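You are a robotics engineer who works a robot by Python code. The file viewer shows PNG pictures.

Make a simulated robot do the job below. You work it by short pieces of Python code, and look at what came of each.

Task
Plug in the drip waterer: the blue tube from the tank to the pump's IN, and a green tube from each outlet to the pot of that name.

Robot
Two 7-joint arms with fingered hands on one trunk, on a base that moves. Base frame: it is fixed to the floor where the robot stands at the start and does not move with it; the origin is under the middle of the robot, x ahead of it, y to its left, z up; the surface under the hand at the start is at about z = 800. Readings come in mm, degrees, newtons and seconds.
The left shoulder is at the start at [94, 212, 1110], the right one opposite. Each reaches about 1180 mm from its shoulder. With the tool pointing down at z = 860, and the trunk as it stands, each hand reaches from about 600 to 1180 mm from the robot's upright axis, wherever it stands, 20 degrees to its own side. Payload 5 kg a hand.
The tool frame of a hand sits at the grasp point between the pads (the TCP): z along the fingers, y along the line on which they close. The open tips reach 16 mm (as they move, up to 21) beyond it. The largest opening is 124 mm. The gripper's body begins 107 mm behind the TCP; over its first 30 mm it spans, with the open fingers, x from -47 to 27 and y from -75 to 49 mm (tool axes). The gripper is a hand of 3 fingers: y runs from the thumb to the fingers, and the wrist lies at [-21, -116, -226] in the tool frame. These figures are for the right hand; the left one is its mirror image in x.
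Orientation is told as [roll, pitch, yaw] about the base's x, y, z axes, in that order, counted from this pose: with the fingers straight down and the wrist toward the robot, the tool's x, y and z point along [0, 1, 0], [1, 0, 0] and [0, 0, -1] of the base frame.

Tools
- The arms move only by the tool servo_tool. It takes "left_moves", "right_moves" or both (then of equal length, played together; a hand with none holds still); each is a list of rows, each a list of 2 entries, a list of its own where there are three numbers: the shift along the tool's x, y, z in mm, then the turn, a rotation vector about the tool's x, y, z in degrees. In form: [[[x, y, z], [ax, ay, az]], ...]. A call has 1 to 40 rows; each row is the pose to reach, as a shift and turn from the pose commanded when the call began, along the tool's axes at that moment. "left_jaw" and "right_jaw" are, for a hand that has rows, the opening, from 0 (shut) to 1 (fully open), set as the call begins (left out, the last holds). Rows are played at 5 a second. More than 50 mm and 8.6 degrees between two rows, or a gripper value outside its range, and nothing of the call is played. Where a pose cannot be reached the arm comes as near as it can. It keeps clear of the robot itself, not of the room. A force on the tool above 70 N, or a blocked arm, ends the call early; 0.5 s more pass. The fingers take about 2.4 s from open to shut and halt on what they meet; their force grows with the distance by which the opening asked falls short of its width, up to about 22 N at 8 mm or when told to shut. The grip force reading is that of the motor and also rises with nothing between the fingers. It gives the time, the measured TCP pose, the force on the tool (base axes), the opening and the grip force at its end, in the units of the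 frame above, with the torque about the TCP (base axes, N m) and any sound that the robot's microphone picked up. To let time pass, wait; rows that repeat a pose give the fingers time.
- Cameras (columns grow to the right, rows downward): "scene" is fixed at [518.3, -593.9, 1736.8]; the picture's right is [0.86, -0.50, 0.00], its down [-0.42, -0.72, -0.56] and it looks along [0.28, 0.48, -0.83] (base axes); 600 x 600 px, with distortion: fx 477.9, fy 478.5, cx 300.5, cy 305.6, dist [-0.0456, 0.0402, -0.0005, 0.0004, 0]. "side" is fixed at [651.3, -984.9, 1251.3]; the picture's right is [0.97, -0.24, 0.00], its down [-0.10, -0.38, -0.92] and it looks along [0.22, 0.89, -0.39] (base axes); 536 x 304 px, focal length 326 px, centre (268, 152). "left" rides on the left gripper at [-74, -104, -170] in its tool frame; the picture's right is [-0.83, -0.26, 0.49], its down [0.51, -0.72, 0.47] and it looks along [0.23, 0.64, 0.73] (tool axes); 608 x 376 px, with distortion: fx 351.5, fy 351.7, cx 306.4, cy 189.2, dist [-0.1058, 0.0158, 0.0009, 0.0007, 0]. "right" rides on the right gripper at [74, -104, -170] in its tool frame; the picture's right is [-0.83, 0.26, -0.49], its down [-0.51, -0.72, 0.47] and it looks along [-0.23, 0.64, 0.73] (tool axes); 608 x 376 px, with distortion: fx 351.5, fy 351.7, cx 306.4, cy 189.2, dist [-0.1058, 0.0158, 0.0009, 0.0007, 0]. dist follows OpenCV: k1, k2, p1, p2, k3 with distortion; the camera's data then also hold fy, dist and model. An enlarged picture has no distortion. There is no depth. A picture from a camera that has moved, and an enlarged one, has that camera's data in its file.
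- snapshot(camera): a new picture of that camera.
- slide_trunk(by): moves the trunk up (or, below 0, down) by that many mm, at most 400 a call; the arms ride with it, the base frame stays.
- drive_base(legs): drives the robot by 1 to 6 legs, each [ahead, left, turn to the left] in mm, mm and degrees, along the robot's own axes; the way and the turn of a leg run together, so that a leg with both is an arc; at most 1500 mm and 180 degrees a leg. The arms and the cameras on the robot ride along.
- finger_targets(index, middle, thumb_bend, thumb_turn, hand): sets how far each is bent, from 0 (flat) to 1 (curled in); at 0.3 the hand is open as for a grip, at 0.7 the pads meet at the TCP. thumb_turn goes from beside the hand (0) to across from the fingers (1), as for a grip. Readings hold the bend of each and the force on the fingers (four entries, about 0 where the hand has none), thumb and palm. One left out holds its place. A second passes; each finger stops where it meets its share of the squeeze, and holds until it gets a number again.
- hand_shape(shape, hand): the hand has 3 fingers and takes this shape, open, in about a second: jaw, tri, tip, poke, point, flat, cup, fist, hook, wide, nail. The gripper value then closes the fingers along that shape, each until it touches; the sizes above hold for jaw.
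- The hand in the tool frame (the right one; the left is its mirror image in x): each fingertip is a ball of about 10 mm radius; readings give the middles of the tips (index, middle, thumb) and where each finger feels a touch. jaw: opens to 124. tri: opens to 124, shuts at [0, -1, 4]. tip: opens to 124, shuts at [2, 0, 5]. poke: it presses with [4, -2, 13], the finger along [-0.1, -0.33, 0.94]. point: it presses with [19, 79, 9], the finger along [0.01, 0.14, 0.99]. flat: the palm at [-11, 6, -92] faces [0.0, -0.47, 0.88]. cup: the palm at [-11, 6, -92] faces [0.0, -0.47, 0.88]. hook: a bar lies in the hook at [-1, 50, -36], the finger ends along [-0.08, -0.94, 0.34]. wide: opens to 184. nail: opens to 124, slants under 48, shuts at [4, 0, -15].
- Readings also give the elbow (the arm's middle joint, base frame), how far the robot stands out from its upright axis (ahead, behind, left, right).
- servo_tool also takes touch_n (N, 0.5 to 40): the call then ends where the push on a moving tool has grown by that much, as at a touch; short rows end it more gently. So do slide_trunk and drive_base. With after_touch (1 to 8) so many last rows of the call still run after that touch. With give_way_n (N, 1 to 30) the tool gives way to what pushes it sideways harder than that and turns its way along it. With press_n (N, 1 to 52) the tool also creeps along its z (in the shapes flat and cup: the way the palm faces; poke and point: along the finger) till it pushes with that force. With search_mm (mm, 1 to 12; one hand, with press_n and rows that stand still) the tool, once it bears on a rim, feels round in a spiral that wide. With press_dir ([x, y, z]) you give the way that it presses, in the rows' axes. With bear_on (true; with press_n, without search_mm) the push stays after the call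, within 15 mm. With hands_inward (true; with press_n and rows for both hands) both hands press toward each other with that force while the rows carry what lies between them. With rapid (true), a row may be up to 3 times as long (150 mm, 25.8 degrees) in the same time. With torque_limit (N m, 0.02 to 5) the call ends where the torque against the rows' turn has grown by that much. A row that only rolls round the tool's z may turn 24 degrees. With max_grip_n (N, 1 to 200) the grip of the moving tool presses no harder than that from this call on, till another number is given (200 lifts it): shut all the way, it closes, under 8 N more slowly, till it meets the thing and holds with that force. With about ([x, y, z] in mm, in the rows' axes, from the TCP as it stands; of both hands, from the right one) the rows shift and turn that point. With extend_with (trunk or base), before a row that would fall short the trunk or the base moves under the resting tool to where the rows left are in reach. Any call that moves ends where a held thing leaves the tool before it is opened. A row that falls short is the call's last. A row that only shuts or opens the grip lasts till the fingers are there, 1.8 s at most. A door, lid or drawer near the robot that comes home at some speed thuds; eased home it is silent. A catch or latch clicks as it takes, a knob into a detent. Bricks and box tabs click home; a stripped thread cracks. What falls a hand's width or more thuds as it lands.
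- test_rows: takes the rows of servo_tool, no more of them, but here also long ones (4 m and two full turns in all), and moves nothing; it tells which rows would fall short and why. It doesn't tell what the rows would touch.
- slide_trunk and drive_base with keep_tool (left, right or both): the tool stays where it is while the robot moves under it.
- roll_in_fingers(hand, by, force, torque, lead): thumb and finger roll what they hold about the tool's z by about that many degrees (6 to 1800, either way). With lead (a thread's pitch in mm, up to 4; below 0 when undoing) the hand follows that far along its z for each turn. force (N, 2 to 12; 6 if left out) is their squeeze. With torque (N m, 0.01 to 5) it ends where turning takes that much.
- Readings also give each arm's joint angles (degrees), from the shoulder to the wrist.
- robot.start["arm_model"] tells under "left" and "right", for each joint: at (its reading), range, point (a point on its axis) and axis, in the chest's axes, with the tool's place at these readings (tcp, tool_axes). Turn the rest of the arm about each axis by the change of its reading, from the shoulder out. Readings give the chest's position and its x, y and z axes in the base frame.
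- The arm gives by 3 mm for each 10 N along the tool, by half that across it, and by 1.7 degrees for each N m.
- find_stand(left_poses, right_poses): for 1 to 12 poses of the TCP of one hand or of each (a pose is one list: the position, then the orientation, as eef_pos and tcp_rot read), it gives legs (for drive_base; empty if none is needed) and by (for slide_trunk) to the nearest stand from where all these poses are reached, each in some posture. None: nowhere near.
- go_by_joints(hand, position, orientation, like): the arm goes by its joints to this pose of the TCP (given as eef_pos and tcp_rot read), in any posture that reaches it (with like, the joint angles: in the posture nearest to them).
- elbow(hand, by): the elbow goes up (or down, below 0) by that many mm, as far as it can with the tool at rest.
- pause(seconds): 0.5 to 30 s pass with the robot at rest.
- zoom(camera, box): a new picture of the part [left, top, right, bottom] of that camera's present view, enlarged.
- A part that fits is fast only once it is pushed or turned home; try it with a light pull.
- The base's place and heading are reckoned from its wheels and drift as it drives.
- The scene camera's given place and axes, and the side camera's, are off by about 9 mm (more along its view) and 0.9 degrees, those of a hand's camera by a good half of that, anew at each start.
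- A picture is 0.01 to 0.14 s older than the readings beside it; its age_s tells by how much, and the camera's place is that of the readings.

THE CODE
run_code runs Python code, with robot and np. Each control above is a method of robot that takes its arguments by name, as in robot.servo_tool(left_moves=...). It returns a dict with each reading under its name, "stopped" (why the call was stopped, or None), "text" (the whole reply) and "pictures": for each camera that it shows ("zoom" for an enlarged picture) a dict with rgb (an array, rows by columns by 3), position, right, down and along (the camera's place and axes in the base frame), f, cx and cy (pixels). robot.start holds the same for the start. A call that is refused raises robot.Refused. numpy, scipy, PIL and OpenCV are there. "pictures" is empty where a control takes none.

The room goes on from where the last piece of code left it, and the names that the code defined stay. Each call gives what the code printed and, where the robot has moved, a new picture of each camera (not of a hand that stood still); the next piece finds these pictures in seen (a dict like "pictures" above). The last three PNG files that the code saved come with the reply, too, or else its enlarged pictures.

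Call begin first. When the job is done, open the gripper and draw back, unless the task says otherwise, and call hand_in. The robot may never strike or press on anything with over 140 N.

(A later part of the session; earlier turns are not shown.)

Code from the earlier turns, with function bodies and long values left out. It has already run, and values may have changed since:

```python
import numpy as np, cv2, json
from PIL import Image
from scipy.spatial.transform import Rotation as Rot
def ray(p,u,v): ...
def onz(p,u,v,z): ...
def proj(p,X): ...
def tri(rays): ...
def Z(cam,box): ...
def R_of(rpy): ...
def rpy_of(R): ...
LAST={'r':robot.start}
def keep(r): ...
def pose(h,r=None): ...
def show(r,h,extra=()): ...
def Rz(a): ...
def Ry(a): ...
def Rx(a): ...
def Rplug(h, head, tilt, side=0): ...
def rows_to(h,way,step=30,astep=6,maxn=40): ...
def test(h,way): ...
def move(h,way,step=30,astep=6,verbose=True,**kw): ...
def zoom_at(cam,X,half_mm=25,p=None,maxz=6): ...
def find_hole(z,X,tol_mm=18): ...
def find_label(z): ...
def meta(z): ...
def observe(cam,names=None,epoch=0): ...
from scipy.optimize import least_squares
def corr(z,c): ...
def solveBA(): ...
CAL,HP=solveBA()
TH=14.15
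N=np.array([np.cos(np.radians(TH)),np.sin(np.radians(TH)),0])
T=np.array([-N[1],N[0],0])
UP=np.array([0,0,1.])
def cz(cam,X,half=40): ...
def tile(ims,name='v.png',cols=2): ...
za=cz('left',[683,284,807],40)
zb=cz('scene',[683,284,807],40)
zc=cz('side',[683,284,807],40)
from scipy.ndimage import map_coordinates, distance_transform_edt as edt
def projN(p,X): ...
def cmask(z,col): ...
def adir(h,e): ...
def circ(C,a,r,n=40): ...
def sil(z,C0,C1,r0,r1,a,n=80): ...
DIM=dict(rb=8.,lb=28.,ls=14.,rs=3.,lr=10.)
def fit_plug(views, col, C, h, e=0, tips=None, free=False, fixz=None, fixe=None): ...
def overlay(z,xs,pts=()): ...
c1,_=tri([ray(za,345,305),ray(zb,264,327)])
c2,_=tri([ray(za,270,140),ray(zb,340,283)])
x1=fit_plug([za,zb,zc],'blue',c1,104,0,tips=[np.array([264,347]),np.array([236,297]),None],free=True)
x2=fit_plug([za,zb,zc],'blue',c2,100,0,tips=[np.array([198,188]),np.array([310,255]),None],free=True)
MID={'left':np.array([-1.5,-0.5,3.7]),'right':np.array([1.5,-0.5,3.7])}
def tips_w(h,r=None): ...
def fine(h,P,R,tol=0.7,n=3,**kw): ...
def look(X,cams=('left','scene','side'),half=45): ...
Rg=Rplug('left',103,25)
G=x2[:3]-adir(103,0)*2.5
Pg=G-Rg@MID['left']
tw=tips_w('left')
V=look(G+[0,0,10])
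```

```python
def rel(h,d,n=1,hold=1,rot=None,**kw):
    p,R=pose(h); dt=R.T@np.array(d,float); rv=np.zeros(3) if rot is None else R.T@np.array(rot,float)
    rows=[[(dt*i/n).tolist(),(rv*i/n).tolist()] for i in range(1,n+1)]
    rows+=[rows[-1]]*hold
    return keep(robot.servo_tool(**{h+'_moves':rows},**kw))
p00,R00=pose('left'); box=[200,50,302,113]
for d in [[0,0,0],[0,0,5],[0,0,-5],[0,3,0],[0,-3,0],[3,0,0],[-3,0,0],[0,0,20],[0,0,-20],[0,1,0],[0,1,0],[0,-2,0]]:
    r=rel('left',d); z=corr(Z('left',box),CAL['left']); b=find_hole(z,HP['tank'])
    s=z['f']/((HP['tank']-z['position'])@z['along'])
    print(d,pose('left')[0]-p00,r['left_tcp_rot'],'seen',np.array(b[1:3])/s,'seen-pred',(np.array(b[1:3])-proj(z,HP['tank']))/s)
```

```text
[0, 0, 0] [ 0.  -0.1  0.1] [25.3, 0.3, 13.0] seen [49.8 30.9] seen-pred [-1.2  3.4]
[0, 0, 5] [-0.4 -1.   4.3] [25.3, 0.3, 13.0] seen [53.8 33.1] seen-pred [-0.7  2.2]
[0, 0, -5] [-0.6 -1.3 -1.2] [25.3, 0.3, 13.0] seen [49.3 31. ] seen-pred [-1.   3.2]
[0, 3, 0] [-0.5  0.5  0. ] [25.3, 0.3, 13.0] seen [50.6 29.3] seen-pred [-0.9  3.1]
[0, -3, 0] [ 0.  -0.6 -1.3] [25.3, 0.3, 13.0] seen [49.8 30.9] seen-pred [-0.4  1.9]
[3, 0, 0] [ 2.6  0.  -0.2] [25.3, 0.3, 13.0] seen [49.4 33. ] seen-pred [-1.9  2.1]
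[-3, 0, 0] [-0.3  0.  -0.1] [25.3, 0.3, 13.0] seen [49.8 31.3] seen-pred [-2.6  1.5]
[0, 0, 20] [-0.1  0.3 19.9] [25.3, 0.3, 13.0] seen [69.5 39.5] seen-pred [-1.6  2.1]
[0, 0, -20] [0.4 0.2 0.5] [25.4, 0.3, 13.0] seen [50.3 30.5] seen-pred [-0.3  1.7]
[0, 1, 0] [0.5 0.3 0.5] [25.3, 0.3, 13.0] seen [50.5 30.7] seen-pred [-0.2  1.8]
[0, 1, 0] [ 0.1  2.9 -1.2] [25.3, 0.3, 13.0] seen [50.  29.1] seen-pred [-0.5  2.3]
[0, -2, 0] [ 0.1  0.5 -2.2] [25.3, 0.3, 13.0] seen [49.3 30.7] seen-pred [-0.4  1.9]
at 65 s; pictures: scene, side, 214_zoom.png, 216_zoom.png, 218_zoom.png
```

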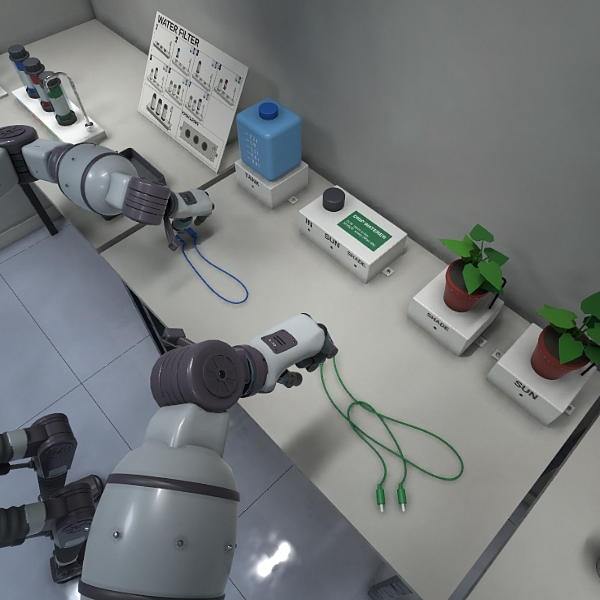

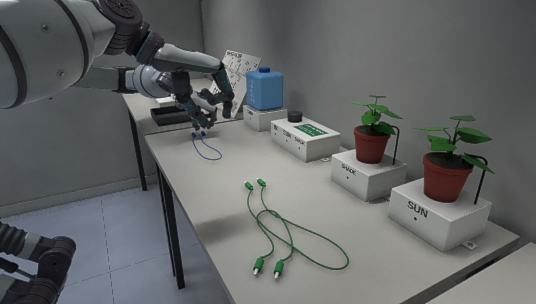

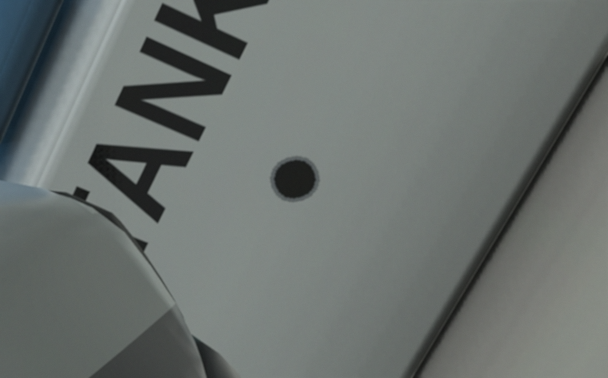

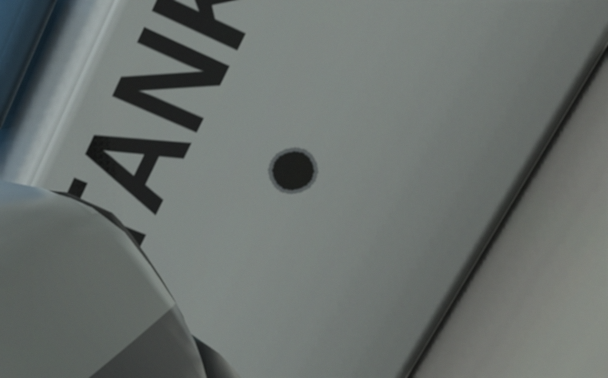

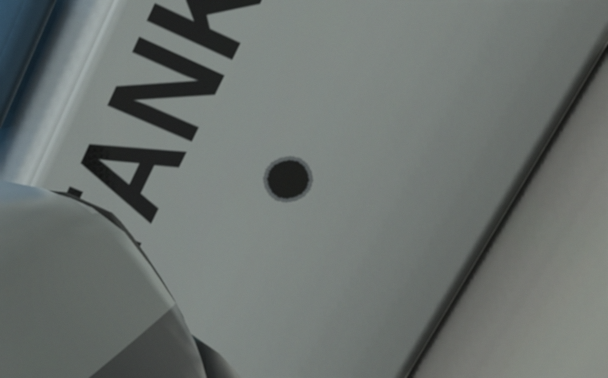

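```python
r=rel('left',[0,0,-15],n=2); show(r,'left')
r=rel('left',[0,0,-18],n=14,touch_n=2.5); show(r,'left',['finger touches']); tw=tips_w('left'); print(tw,G)
print(r['text'])
V=look(G+[0,0,5]); tile([overlay(z,[x1,x2],tw[[0,2]]) for z in V])
```

```text
t 66.3 stopped None {'eef_pos': [694.8, 288.1, 823.2], 'tcp_rot': [25.3, 0.3, 13.0], 'ft_force': [0.9, 0.3, 0.0], 'wrist_torque': [0.0, 0.02, -0.03], 'width': 22.7, 'gripper_force': 0.0, 'finger forces': [0.0, 0.0, 0.0, 0.0, 0.0, 0.1], 'fingertips': [[-2.9, 22.2, 5.2], [13.4, -4.2, -56.9], [0.2, -22.6, 3.7]]}
t 68.0 stopped stopped in row 6 (left hand): the force on the tool changed by as much as was asked; the commanded pose now lies on the row's line, as far along as the tool got {'eef_pos': [694.4, 288.1, 818.2], 'tcp_rot': [25.3, 0.3, 13.0], 'ft_force': [0.7, -0.5, 0.4], 'wrist_torque': [0.0, -0.01, 0.01], 'width': 23.0, 'gripper_force': 0.0, 'finger forces': [0.3, 0.1, 0.1, 0.0, 0.0, 0.1], 'fingertips': [[-2.9, 22.2, 5.2], [13.4, -4.2, -56.9], [0.2, -22.6, 3.7]], 'finger touches': None}
[[716.1 292.7 812.1]
 [693.3 275.3 875.4]
 [672.  284.7 815.1]] [694.2 288.3 805.5]
clock: 68.0
left_eef_pos: [694.4, 288.1, 818.2]
left_tcp_rot: [25.3, 0.3, 13.0]
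left_ft_force: [0.7, -0.5, 0.4]
left_wrist_torque: [0.0, -0.01, 0.01]
left_width: 23.0
left_gripper_force: 0.0
left_shape: tip
left_bend: [0.61, 0.93, 0.62, 1.0]
left_finger forces: [0.3, 0.1, 0.1, 0.0, 0.0, 0.1]
left_fingertips: [[-2.9, 22.2, 5.2], [13.4, -4.2, -56.9], [0.2, -22.6, 3.7]]
left_joint angles: [98.5, 52.4, -68.4, 121.7, 32.7, -108.3, 59.1]
left_elbow: [386.1, 570.7, 977.8]
right_eef_pos: [701.0, -298.9, 1051.6]
right_tcp_rot: [-5.1, -14.7, 9.8]
right_ft_force: [-0.8, 0.6, -0.6]
right_wrist_torque: [0.02, -0.01, -0.02]
right_width: 29.5
right_gripper_force: 0.1
right_shape: tip
right_bend: [0.59, 0.93, 0.6, 1.0]
right_finger forces: [0.0, 0.1, 0.0, 0.0, 0.1, 0.0]
right_fingertips: [[0.9, 24.9, 5.5], [-13.3, -3.8, -56.7], [0.0, -26.1, 2.8]]
right_joint angles: [149.1, 74.0, -97.9, 127.4, -116.7, 64.9, -130.3]
right_elbow: [248.0, -663.6, 1169.3]
left joints allow a turn about the tool's z of: [240.0, -100.0]
trunk travel left (down, up): [-297.0, 267.0]
robot x, y, heading: [3.2, 1.3, -0.1]
stands out: [758.0, 294.0, 657.0, 744.0]
chest position: [78.1, 0.2, 1118.5]
chest axes: [[0.8179, 0.0, -0.5754], [0.0, 1.0, 0.0], [0.5754, 0.0, 0.8179]]
stopped in row 6 (left hand): the force on the tool changed by as much as was asked; the commanded pose now lies on the row's line, as far along as the tool got
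at 68 s; pictures: scene, left, side, v.png
```

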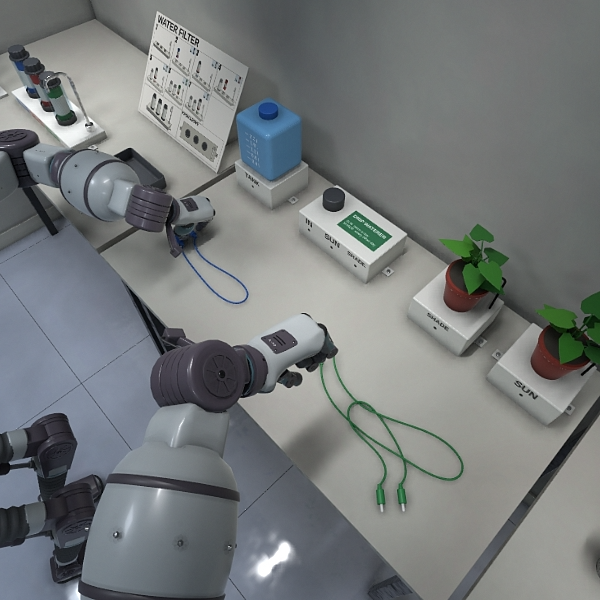

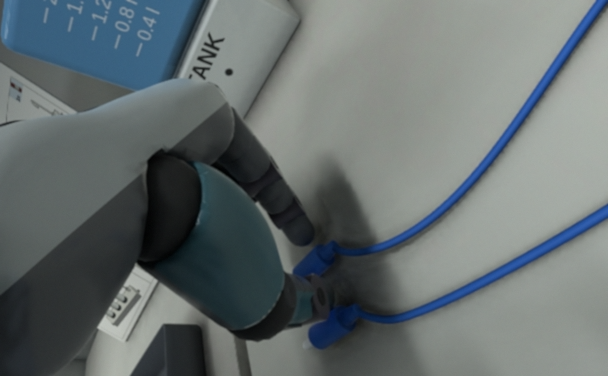

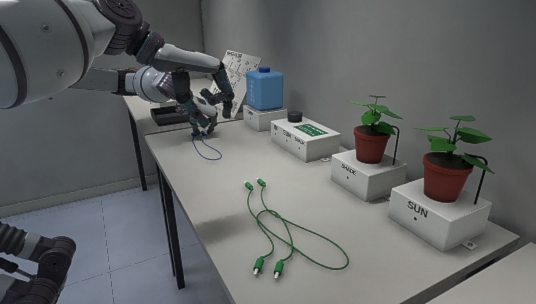

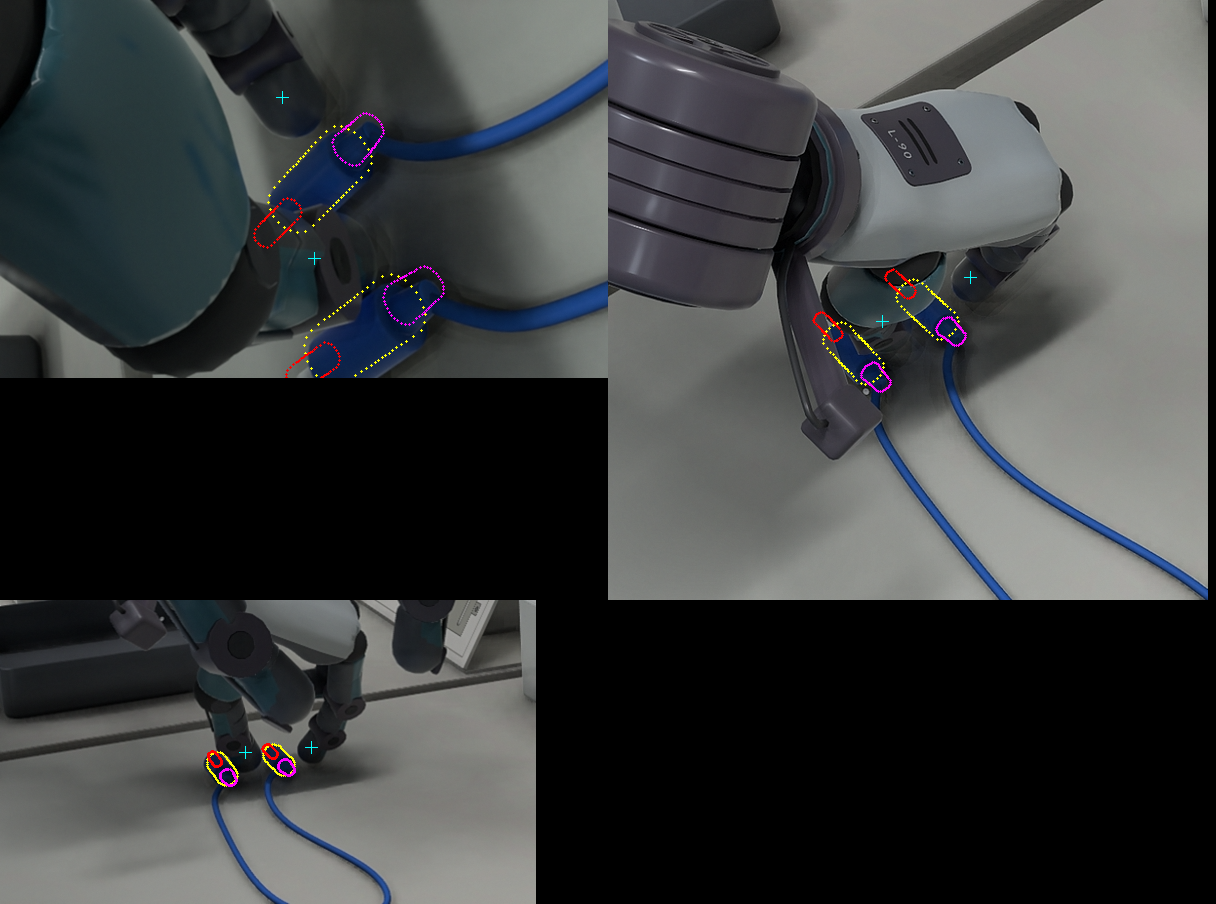

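```python
r=rel('left',[0,0,0],hold=7,left_jaw=0,max_grip_n=6); show(r,'left',['mean force']); tw=tips_w('left'); print(tw,G)
print([l for l in r['text'].split('\n') if 'touch' in l])
V=look(G+[0,0,5],half=25); tile([overlay(z,[],tw[[0,2]]) for z in V])
```

```text
t 70.6 stopped None {'eef_pos': [694.4, 288.0, 818.7], 'tcp_rot': [25.3, 0.3, 13.0], 'ft_force': [0.5, -0.6, 2.1], 'wrist_torque': [-0.04, -0.02, 0.0], 'width': 5.8, 'gripper_force': 5.0, 'finger forces': [5.4, 0.0, 0.0, 0.0, 4.1, 0.1], 'fingertips': [[-3.3, 12.4, 5.4], [12.5, -4.6, -67.1], [0.2, -15.5, 3.0]], 'mean force': [0.41, 0.05, 1.89]}
[[706.6 290.1 812.3]
 [694.2 270.1 884.7]
 [679.  285.9 816.2]] [694.2 288.3 805.5]
['left_touch: [[-3.3, 7.4, 9.9], -, [-2.1, -9.5, 7.7]]']
at 71 s; pictures: scene, left, side, v.png
```

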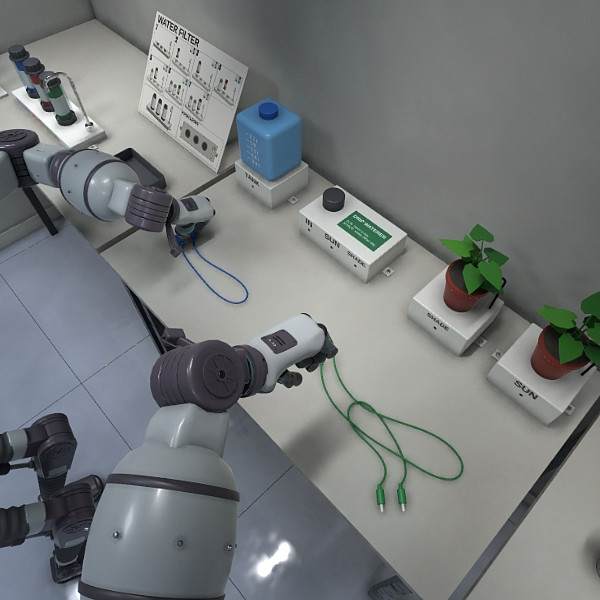

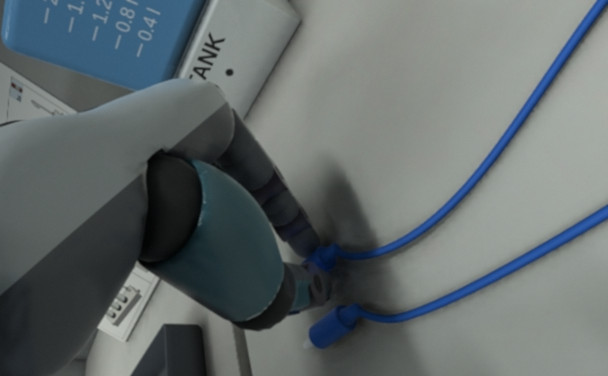

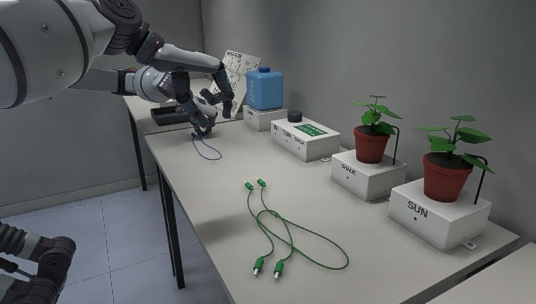

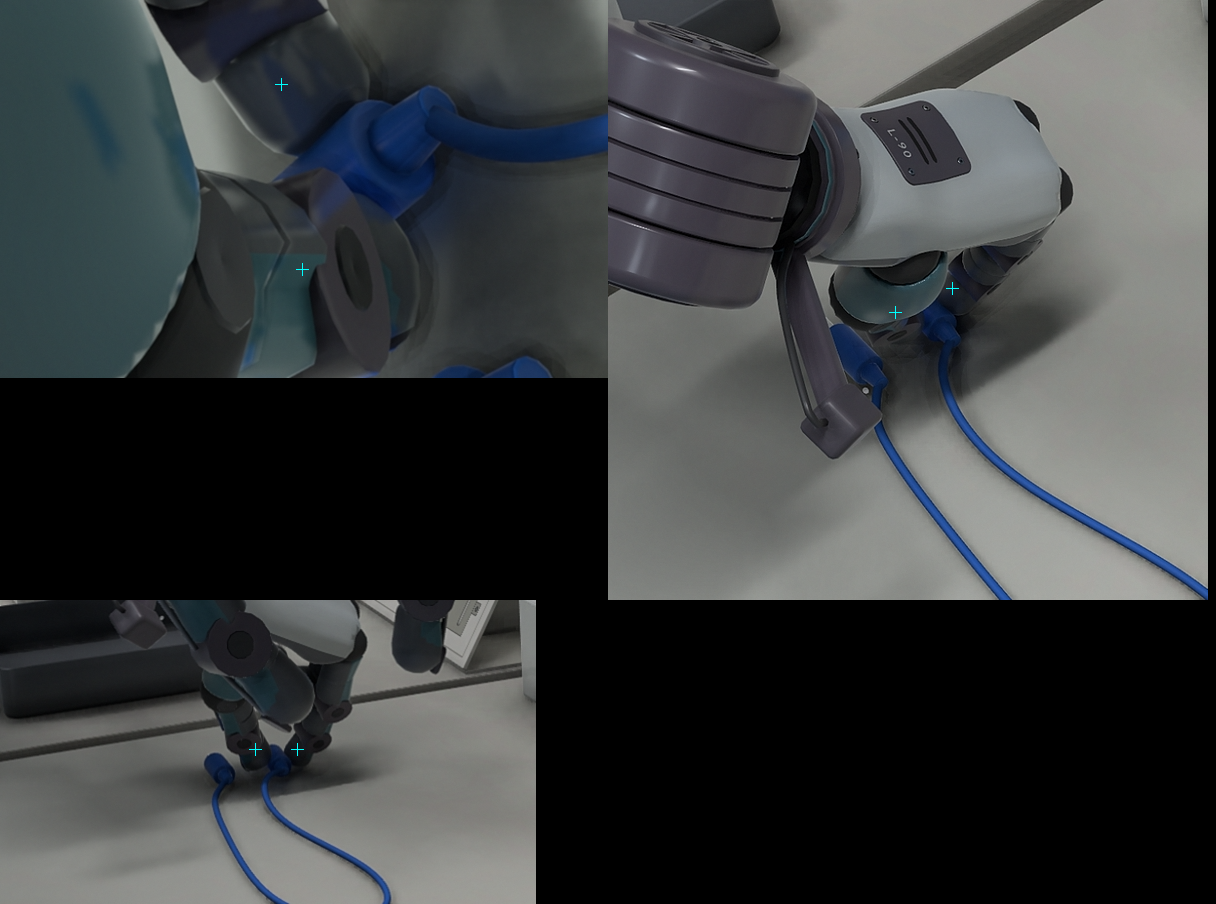

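```python
def sh(r,h):
    print('t',r['clock'],r['stopped'],'p',r[h+'_eef_pos'],'F',r.get(h+'_mean force',r[h+'_ft_force']),'w',r[h+'_width'],'g',r[h+'_gripper_force'],r[h+'_finger forces'],'tips',r[h+'_fingertips'][0],r[h+'_fingertips'][2],'touch',r.get(h+'_touch'))
r=rel('left',[0,0,10],n=4,hold=3); sh(r,'left')
V=look(G+[0,0,12],half=25); tile([overlay(z,[]) for z in V])
```

```text
t 72.1 None p [695.3, 288.6, 827.5] F [0.0, -0.23, -0.08] w 6.1 g 3.1 [2.5, 0.0, 0.1, 0.1, 2.3, 0.0] tips [-3.3, 12.4, 5.4] [-0.1, -17.5, 2.6] touch [[-3.9, 5.5, 9.1], None, [-2.4, -9.1, 8.4]]
at 72 s; pictures: scene, left, side, v.png
```

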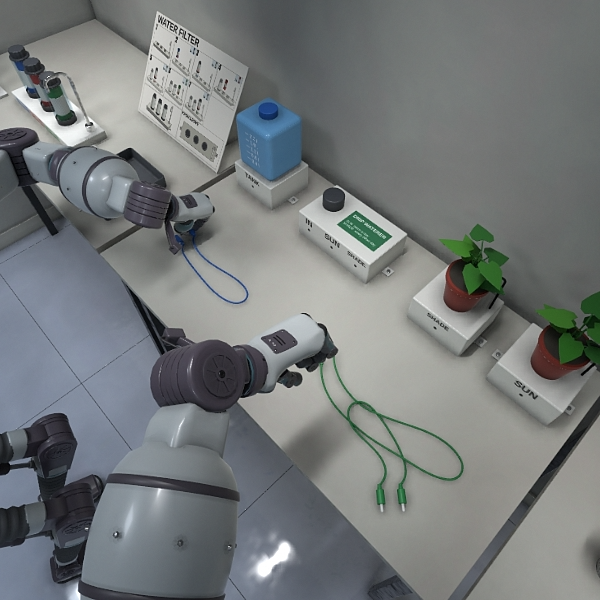

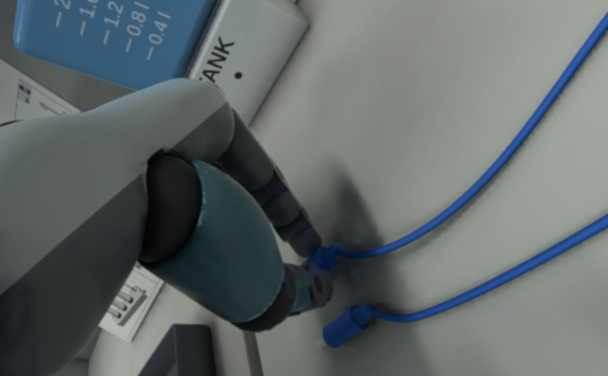

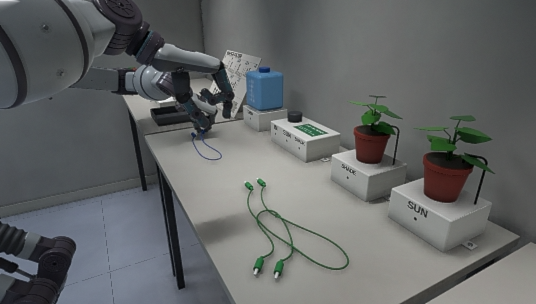

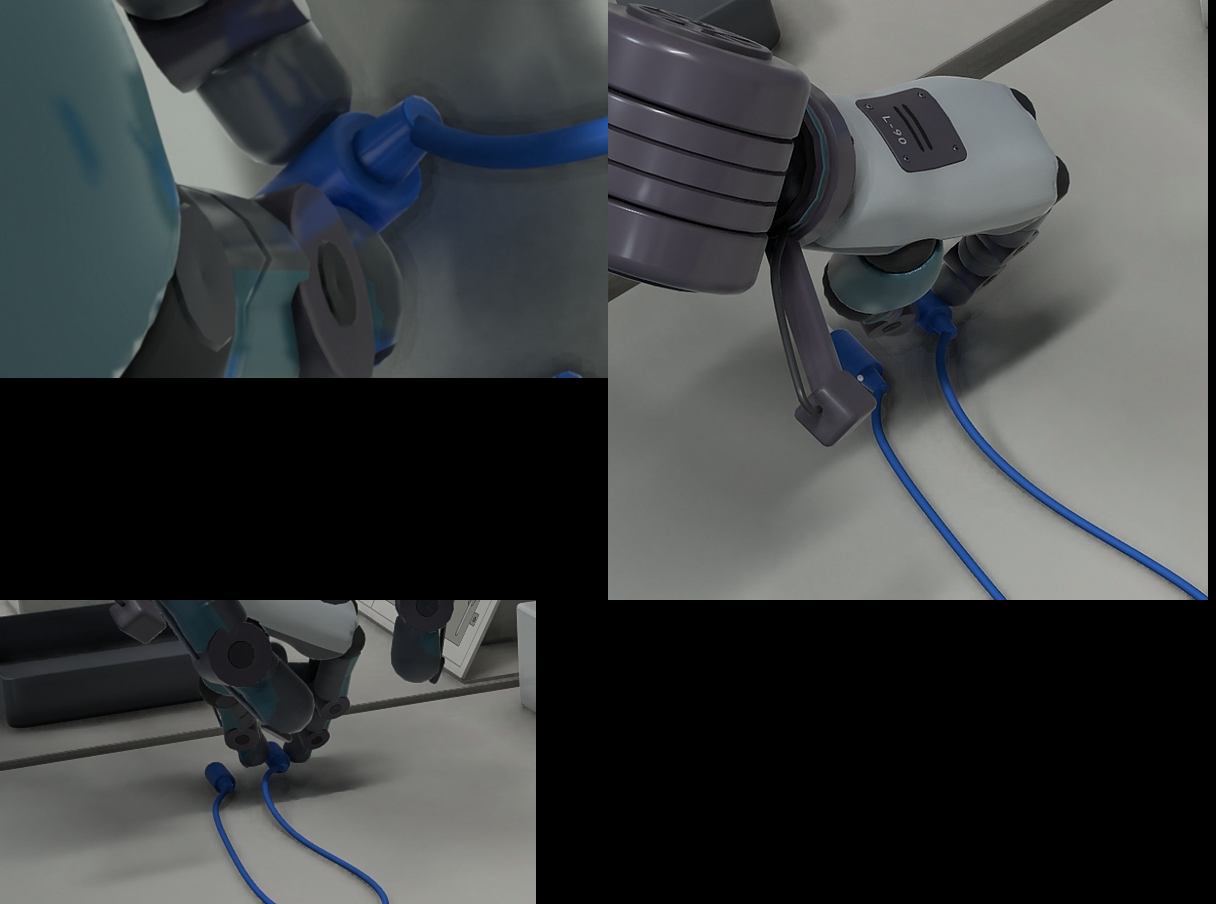

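```python
r=rel('left',[0,0,0],hold=7,left_jaw=0,max_grip_n=12); sh(r,'left')
V=look(G+[0,0,12],cams=['left'],half=25)
r=rel('left',[0,0,0],hold=7,left_jaw=0,max_grip_n=200); sh(r,'left')
V+=look(G+[0,0,12],half=25); tile([overlay(z,[]) for z in V])
```

```text
t 73.8 None p [695.3, 288.6, 827.4] F [0.12, 0.18, -0.45] w 6.7 g 5.0 [4.5, 0.0, 0.0, 0.0, 4.2, 0.0] tips [-3.3, 12.4, 5.4] [0.2, -16.5, 2.3] touch [[-3.4, 5.7, 8.0], None, [-3.2, -9.2, 6.7]]
t 75.5 None p [695.3, 288.6, 827.4] F [-0.24, -0.08, -0.25] w 6.7 g 5.2 [4.4, 0.0, 0.0, 0.0, 4.3, 0.0] tips [-3.3, 12.4, 5.4] [0.2, -16.5, 2.3] touch [[-4.2, 5.1, 8.2], None, [-3.1, -9.1, 6.8]]
at 76 s; pictures: scene, side, v.png
```

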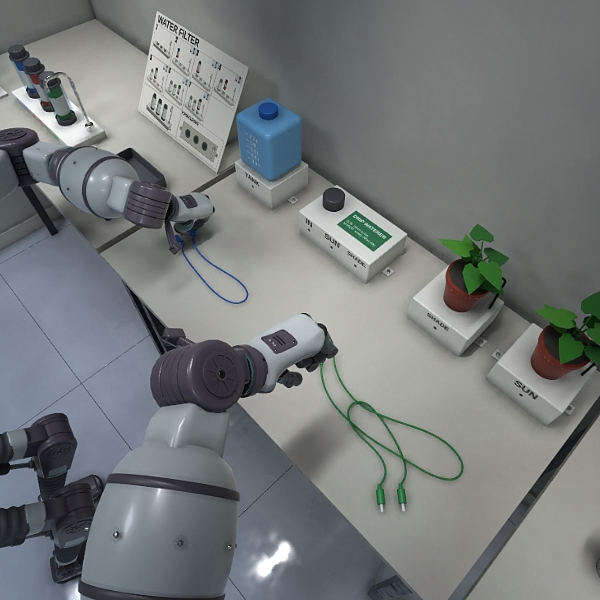

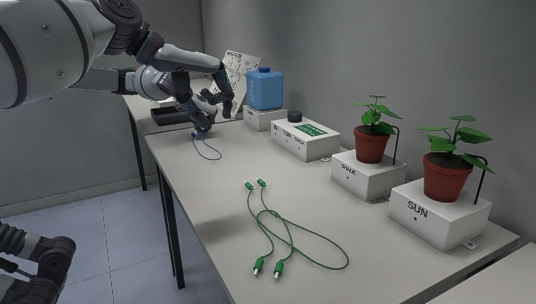

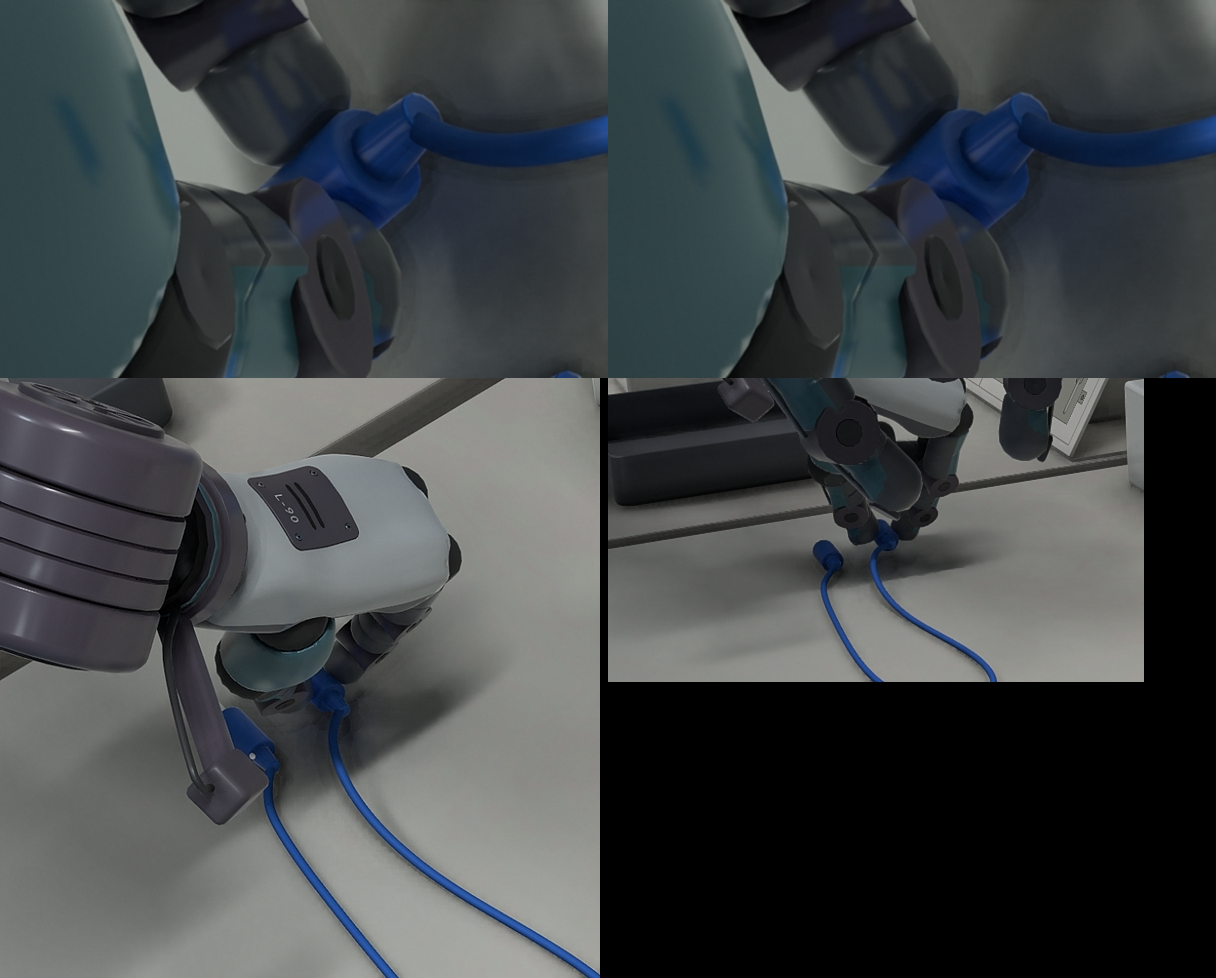

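```python
pg=np.array([694.4,288.0,818.7]); Rgm=R_of([25.3,0.3,13.0])
inh=dict(c=Rgm.T@(np.array([693.6,290.8,806.5])-pg),a=Rgm.T@adir(103,0)); print(inh)
def plug_w(h):
    p,R=pose(h); a=R@inh['a']; C=p+R@inh['c']
    return np.r_[C,np.degrees(np.arctan2(a[1],a[0])),np.degrees(np.arcsin(a[2]))]
def tip_of(x): return x[:3]+adir(x[3],x[4])*(DIM['lb']/2+DIM['ls'])
def tcp_for(tip,R): return tip-R@(inh['c']+inh['a']*(DIM['lb']/2+DIM['ls']))
Ri=Rplug('left',TH,25)
r=move('left',[(pg+[0,0,35],None),([780,220,853],Rplug('left',60,25)),(tcp_for(HP['in']-N*45,Ri),Ri)],step=12,astep=4); sh(r,'left')
x=plug_w('left'); print(x)
V=look(x[:3]+N*20,cams=['left','scene','side','right'],half=45); tile([overlay(z,[x]) for z in V if z])
```

```text
{'c': array([-2.6, -0.1, 12.3]), 'a': array([0.9, 0. , 0.4])}
left at [877.4 103.3 851.5] [25.3, 0.0, -75.4] err [-0.5  0.1  0.6] 0.5 stop None F [-0.1, 0.3, -0.4] w 5.6 elbow [459.2, 503.3, 1002.6]
t 81.5 None p [877.4, 103.3, 851.5] F [-0.1, 0.3, -0.4] w 5.6 g 5.3 [3.9, 0.1, 0.0, 0.0, 4.0, 0.0] tips [-3.3, 12.4, 5.4] [-1.6, -15.7, 4.4] touch [[-3.5, 5.6, 7.9], None, [-3.0, -7.8, 8.3]]
[880.2 104.1 839.3  14.6   0. ]
at 82 s; pictures: scene, left, side, v.png
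```

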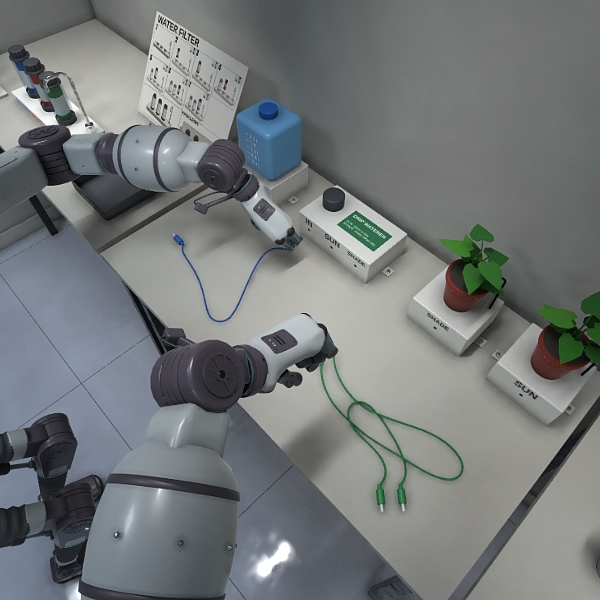

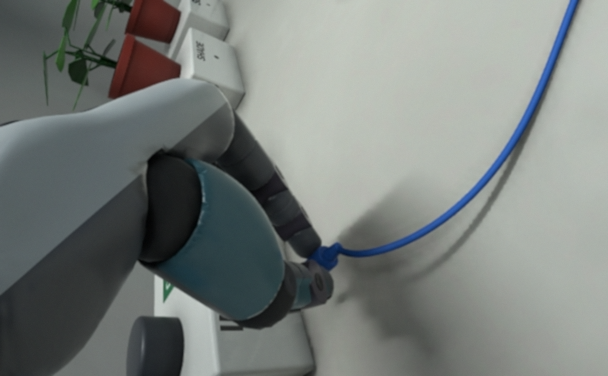

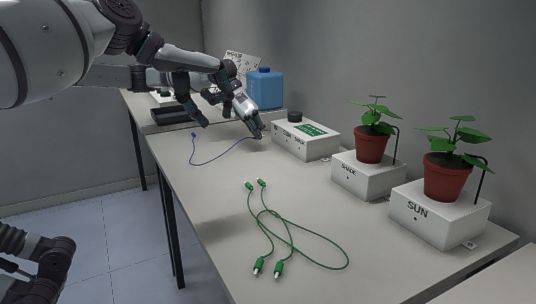

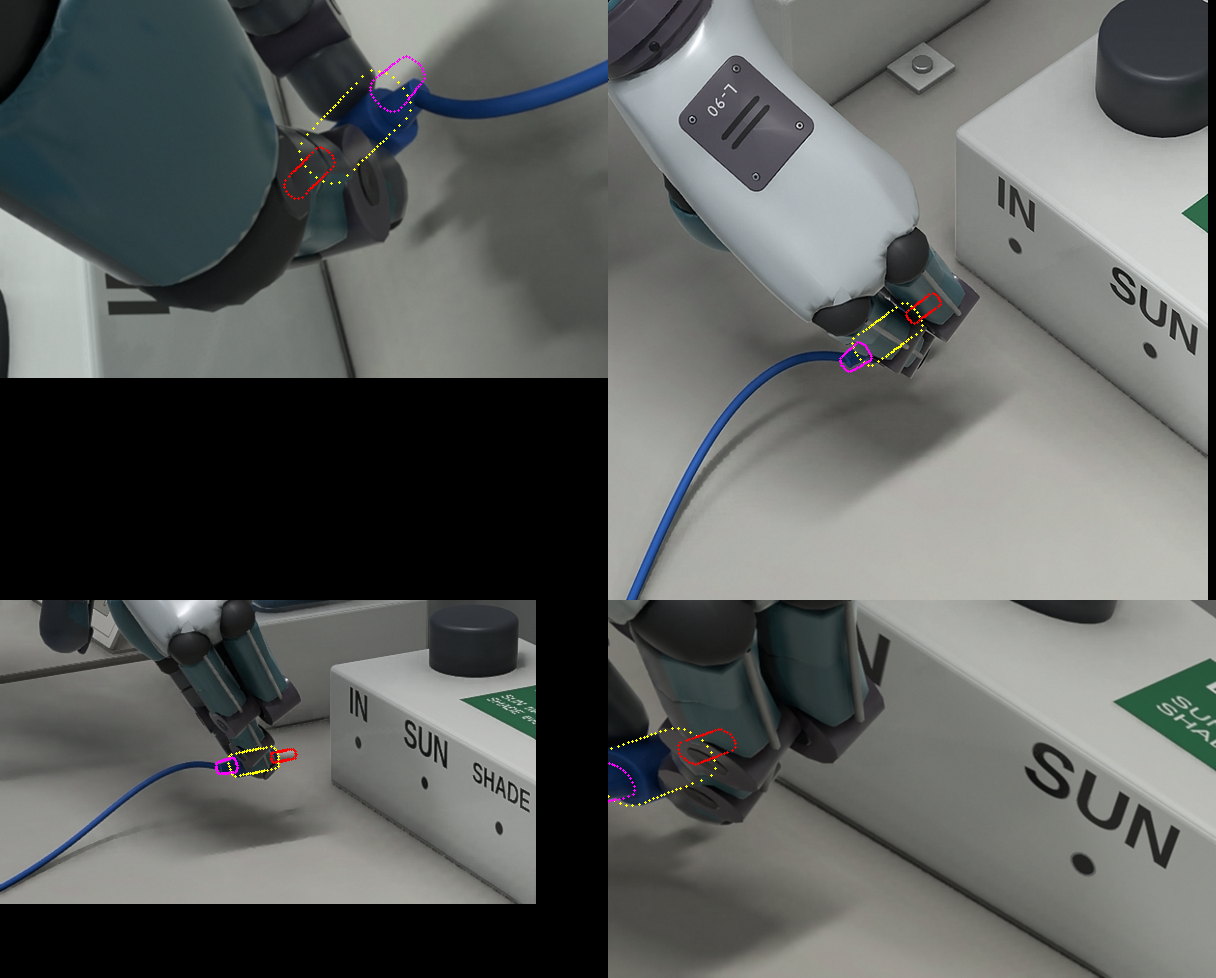

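```python
AM=robot.start['arm_model']
def chest(r=None):
    r=r or LAST['r']; return np.array(r['chest position']),np.array(r['chest axes']).T
def fk(h,q,ch=None,pts=False):
    m=AM[h]; Rr=np.eye(3); t=np.zeros(3); P=[]
    for i in range(7):
        a=np.array(m['axis'][i]); a=a/np.linalg.norm(a); c=np.array(m['point'][i]); P.append(Rr@c+t)
        Ri=Rot.from_rotvec(a*np.radians(q[i]-m['at'][i])).as_matrix()
        t=t+Rr@(c-Ri@c); Rr=Rr@Ri
    cp,cR=ch or chest()
    p=cp+cR@(Rr@np.array(m['tcp'])+t); R=cR@Rr@np.array(m['tool_axes']).T
    if pts: return p,R,np.array([cp+cR@x for x in P])
    return p,R
for h in ('left','right'):
    p,R,P=fk(h,LAST['r'][h+'_joint angles'],pts=True); print(h,p,pose(h)[0],rpy_of(R),P[3],LAST['r'][h+'_elbow'],LAST['r'][h+'_joint angles'])
def ik(h,P,R,q0,ch=None,w=0.02):
    rg=np.array(AM[h]['range'])
    def res(q):
        p,Rq=fk(h,q,ch); return np.r_[p-P,3*np.degrees(Rot.from_matrix(Rq.T@R).as_rotvec()),w*(q-q0)]
    s=least_squares(res,np.clip(q0,rg[:,0]+4,rg[:,1]-4),bounds=(rg[:,0]+3,rg[:,1]-3))
    return s.x,np.linalg.norm(s.fun[:6])
CAMT={'right':(np.array([74,-104,-170.]),np.array([[-0.83,0.26,-0.49],[-0.51,-0.72,0.47],[-0.23,0.64,0.73]])),'left':(np.array([-74,-104,-170.]),np.array([[-0.83,-0.26,0.49],[0.51,-0.72,0.47],[0.23,0.64,0.73]]))}
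def obs_pose(h,X,Cw,q0,uvw=None,zmin=900):
    rg=np.array(AM[h]['range']); cp,cA=CAMT[h]; uvw=np.array(uvw if uvw is not None else ([-0.35,-0.1] if h=='right' else [0.35,-0.1]))
    def res(q):
        p,R,P=fk(h,q,pts=True); c=p+R@cp; d=cA@(R.T@(X-c)); d=d/np.linalg.norm(d); dw=np.r_[uvw,1]; dw/=np.linalg.norm(dw)
        return np.r_[(c-Cw)*0.3,(d-dw)*100,0.05*(q-q0),max(0,zmin-p[2]),max(0,1000-P[3][2]),max(0,zmin+90-P[5][2])]
    s=least_squares(res,q0,bounds=(rg[:,0]+12,rg[:,1]-12)); p,R,P=fk(h,s.x,pts=True)
    c=p+R@cp; d=cA@(R.T@(X-c))
    print('q',s.x,'tcp',p,rpy_of(R),'cam',c,'uv',d[:2]/d[2]*351+[306,189],'elbow',P[3],'wrist',P[5]); return s.x,p,R
q0=np.array([100,45,-60,100,50,-80,50.])
X=HP['in']-N*15
qo,po,Ro=obs_pose('right',X,X-T*330-N*40+UP*150,q0)
```

```text
left [878.1 102.7 850.5] [877.4 103.3 851.5] [ 25.3   0.1 -75.4] [ 461.2  502.3 1001.4] [459.2, 503.3, 1002.6] [107.5, 41.5, -69.6, 93.9, 74.6, -55.5, -34.3]
right [ 699.6 -300.3 1050.6] [ 700.8 -298.7 1052.1] [ -5.  -14.8   9.8] [ 248.4 -663.  1168.3] [250.4, -657.9, 1169.9] [149.2, 74.0, -97.7, 127.4, -116.5, 65.1, -130.4]
q [109.   35.4 -74.2  64.6 138.9 -77.7  95.3] tcp [861.9 -48.  920. ] [177.   78.9 101.1] cam [ 978.2 -211.6  990. ] uv [182.7 154.4] elbow [ 491.1 -461.9  999.9] wrist [ 899.3 -289.7  989.9]
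at 82 s; pictures: none, as the robot has not moved
```

```python
for uvw in ([-0.35,-0.1],[-0.3,-0.35],[-0.05,-0.38]):
  for dn in (60,110):
    qo,po,Ro=obs_pose('right',X,X-T*350-N*dn+UP*165,q0,uvw=uvw,zmin=890)
```

```text
q [108.7  37.4 -75.   64.1 137.3 -76.1  75.6] tcp [858.8 -80.9 903.6] [110.9  70.8  42.1] cam [ 963.6 -235.9 1004.6] uv [182.6 154.3] elbow [ 481.8 -476.2  999.9] wrist [ 896.3 -320.7  980. ]
q [107.   44.8 -75.9  78.  136.9 -63.4  83.2] tcp [832.  -79.  906.5] [113.4  70.8  36.5] cam [ 915.3 -248.1 1004.9] uv [182.5 154.2] elbow [ 443.3 -525.4  999.9] wrist [ 836.8 -322.6  979.9]
q [108.7  37.3 -75.   63.9 150.  -82.7  80. ] tcp [832.2 -76.4 954.9] [153.   67.2  85.6] cam [ 963.6 -235.8 1005.1] uv [200.1  66.7] elbow [ 482.2 -475.6  999.9] wrist [ 897.  -321.1  979.9]
q [109.1  14.2 -32.6  34.3  86.9 -78.8 -78.7] tcp [1033.9 -116.5  889.9] [-10.4 -17.8  82.6] cam [ 912.4 -248.  1004.6] uv [199.9  65.7] elbow [ 553.3 -311.5 1004. ] wrist [ 991.1 -291.7 1069.3]
q [ 112.2   10.9  -36.    34.3   85.5  -79.9 -120.2] tcp [1064.2  -68.2  924.1] [-41.8   1.4 117.1] cam [ 960.6 -235.8 1003.9] uv [288.6  54.9] elbow [ 563.  -282.3 1026.8] wrist [ 995.1 -228.5 1109. ]
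q [108.9  15.7 -38.7  41.5  84.9 -80.9 -93.2] tcp [1027.8 -110.4  889.9] [-24.3  -5.3 100.2] cam [ 913.  -248.  1004.3] uv [288.  55.] elbow [ 550.7 -320.5 1001.5] wrist [ 979.6 -256.5 1092.5]
at 82 s; pictures: none, as the robot has not moved
```

```python
qo,po,Ro=obs_pose('right',X,X-T*350-N*110+UP*165,q0,uvw=[-0.35,-0.1],zmin=890)
Pm=np.array([780,-150,1050.]); qm,e=ik('right',Pm,Ro,qo); print(qm,e,fk('right',qm,pts=True)[2])
r=keep(robot.go_by_joints(hand='right',position=Pm.tolist(),orientation=rpy_of(Ro).tolist(),like=qm.tolist()))
print(r['stopped'],r['right_joint angles'],r['right_eef_pos'],r['right_elbow']); sh(r,'left')
print(test('right',[(po,Ro)]))
```

```text
q [107.   44.8 -75.9  78.  136.9 -63.4  83.2] tcp [832.  -79.  906.5] [113.4  70.8  36.5] cam [ 915.3 -248.1 1004.9] uv [182.5 154.2] elbow [ 443.3 -525.4  999.9] wrist [ 836.8 -322.6  979.9]
[114.8  55.5 -72.6  87.8 139.9 -69.5  92.1] 0.002433246332856398 [[  94.8 -129.2 1105.1]
 [  94.8 -212.9 1105.1]
 [ 174.8 -331.2 1090.4]
 [ 391.2 -587.6 1061.6]
 [ 530.  -546.1 1078.8]
 [ 784.8 -393.5 1123.4]
 [ 782.8 -344.8 1097.9]]
None [120.6, 56.3, -81.3, 87.6, 144.7, -67.5, 88.5] [780.3, -149.6, 1049.3] [390.2, -589.2, 1087.5]
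t 89.6 None p [877.7, 103.7, 851.3] F [0.5, -0.4, 0.4] w 6.6 g 5.0 [4.2, 0.0, 0.0, 0.1, 4.2, 0.0] tips [-3.3, 12.4, 5.4] [0.2, -14.6, 2.4] touch [[-3.8, 4.7, 8.4], None, [-2.2, -7.6, 7.0]]
every row is in reach
right fingertips at the last pose, as now bent (base frame): [[838.0, -70.0, 884.0], [832.0, -138.0, 899.0], [824.0, -82.0, 932.0]]
at 90 s; pictures: scene, right, side
```

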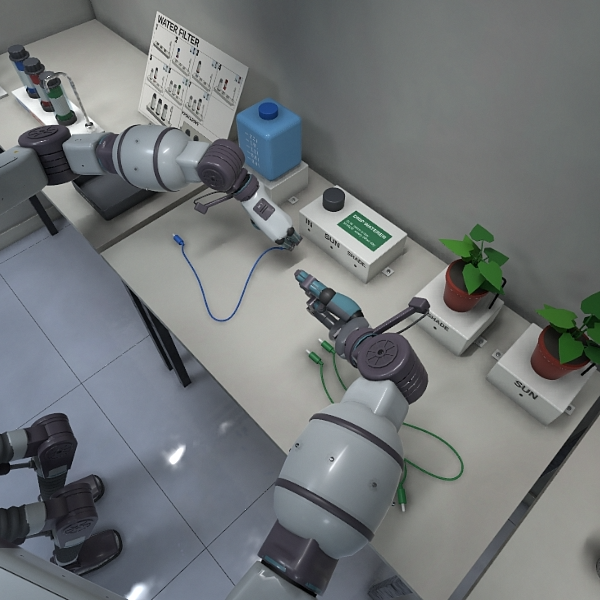

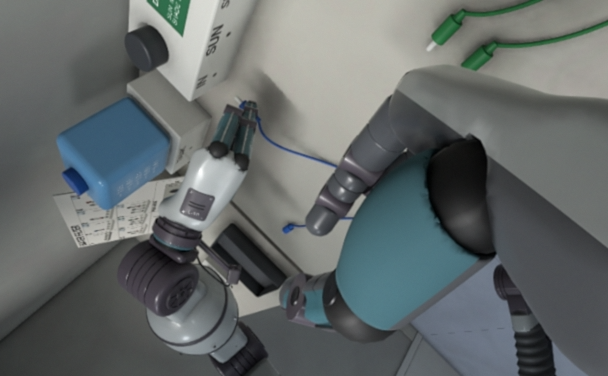

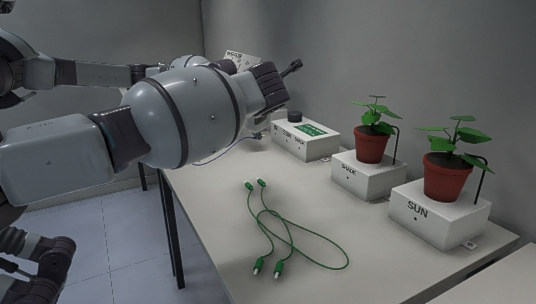

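```python
x=plug_w('left'); Xv=x[:3]+N*25
v1=cz('right',Xv,45); vs=cz('side',Xv,45); vl=cz('left',x[:3],25)
observe('right')
move('right',(po+[0,0,25],Ro),step=20)
v2=cz('right',Xv,45); observe('right')
tile([overlay(z,[x],[HP['in']]) for z in (v1,v2,vs,vl)])
```

```text
right [('in', np.float64(7.2), np.float64(7.1)), ('sun', np.float64(7.5), np.float64(7.2))]
right at [832.1 -79.5 931.7] [113.3, 70.5, 36.3] err [ 0.1 -0.5  0.2] 0.3 stop None F [-0.9, 0.4, 0.1] w 29.5 elbow [445.5, -530.1, 1034.8]
right [('in', np.float64(8.4), np.float64(7.2)), ('sun', np.float64(8.7), np.float64(7.3)), ('shade', np.float64(9.1), np.float64(7.6))]
at 92 s; pictures: scene, right, side, v.png
```

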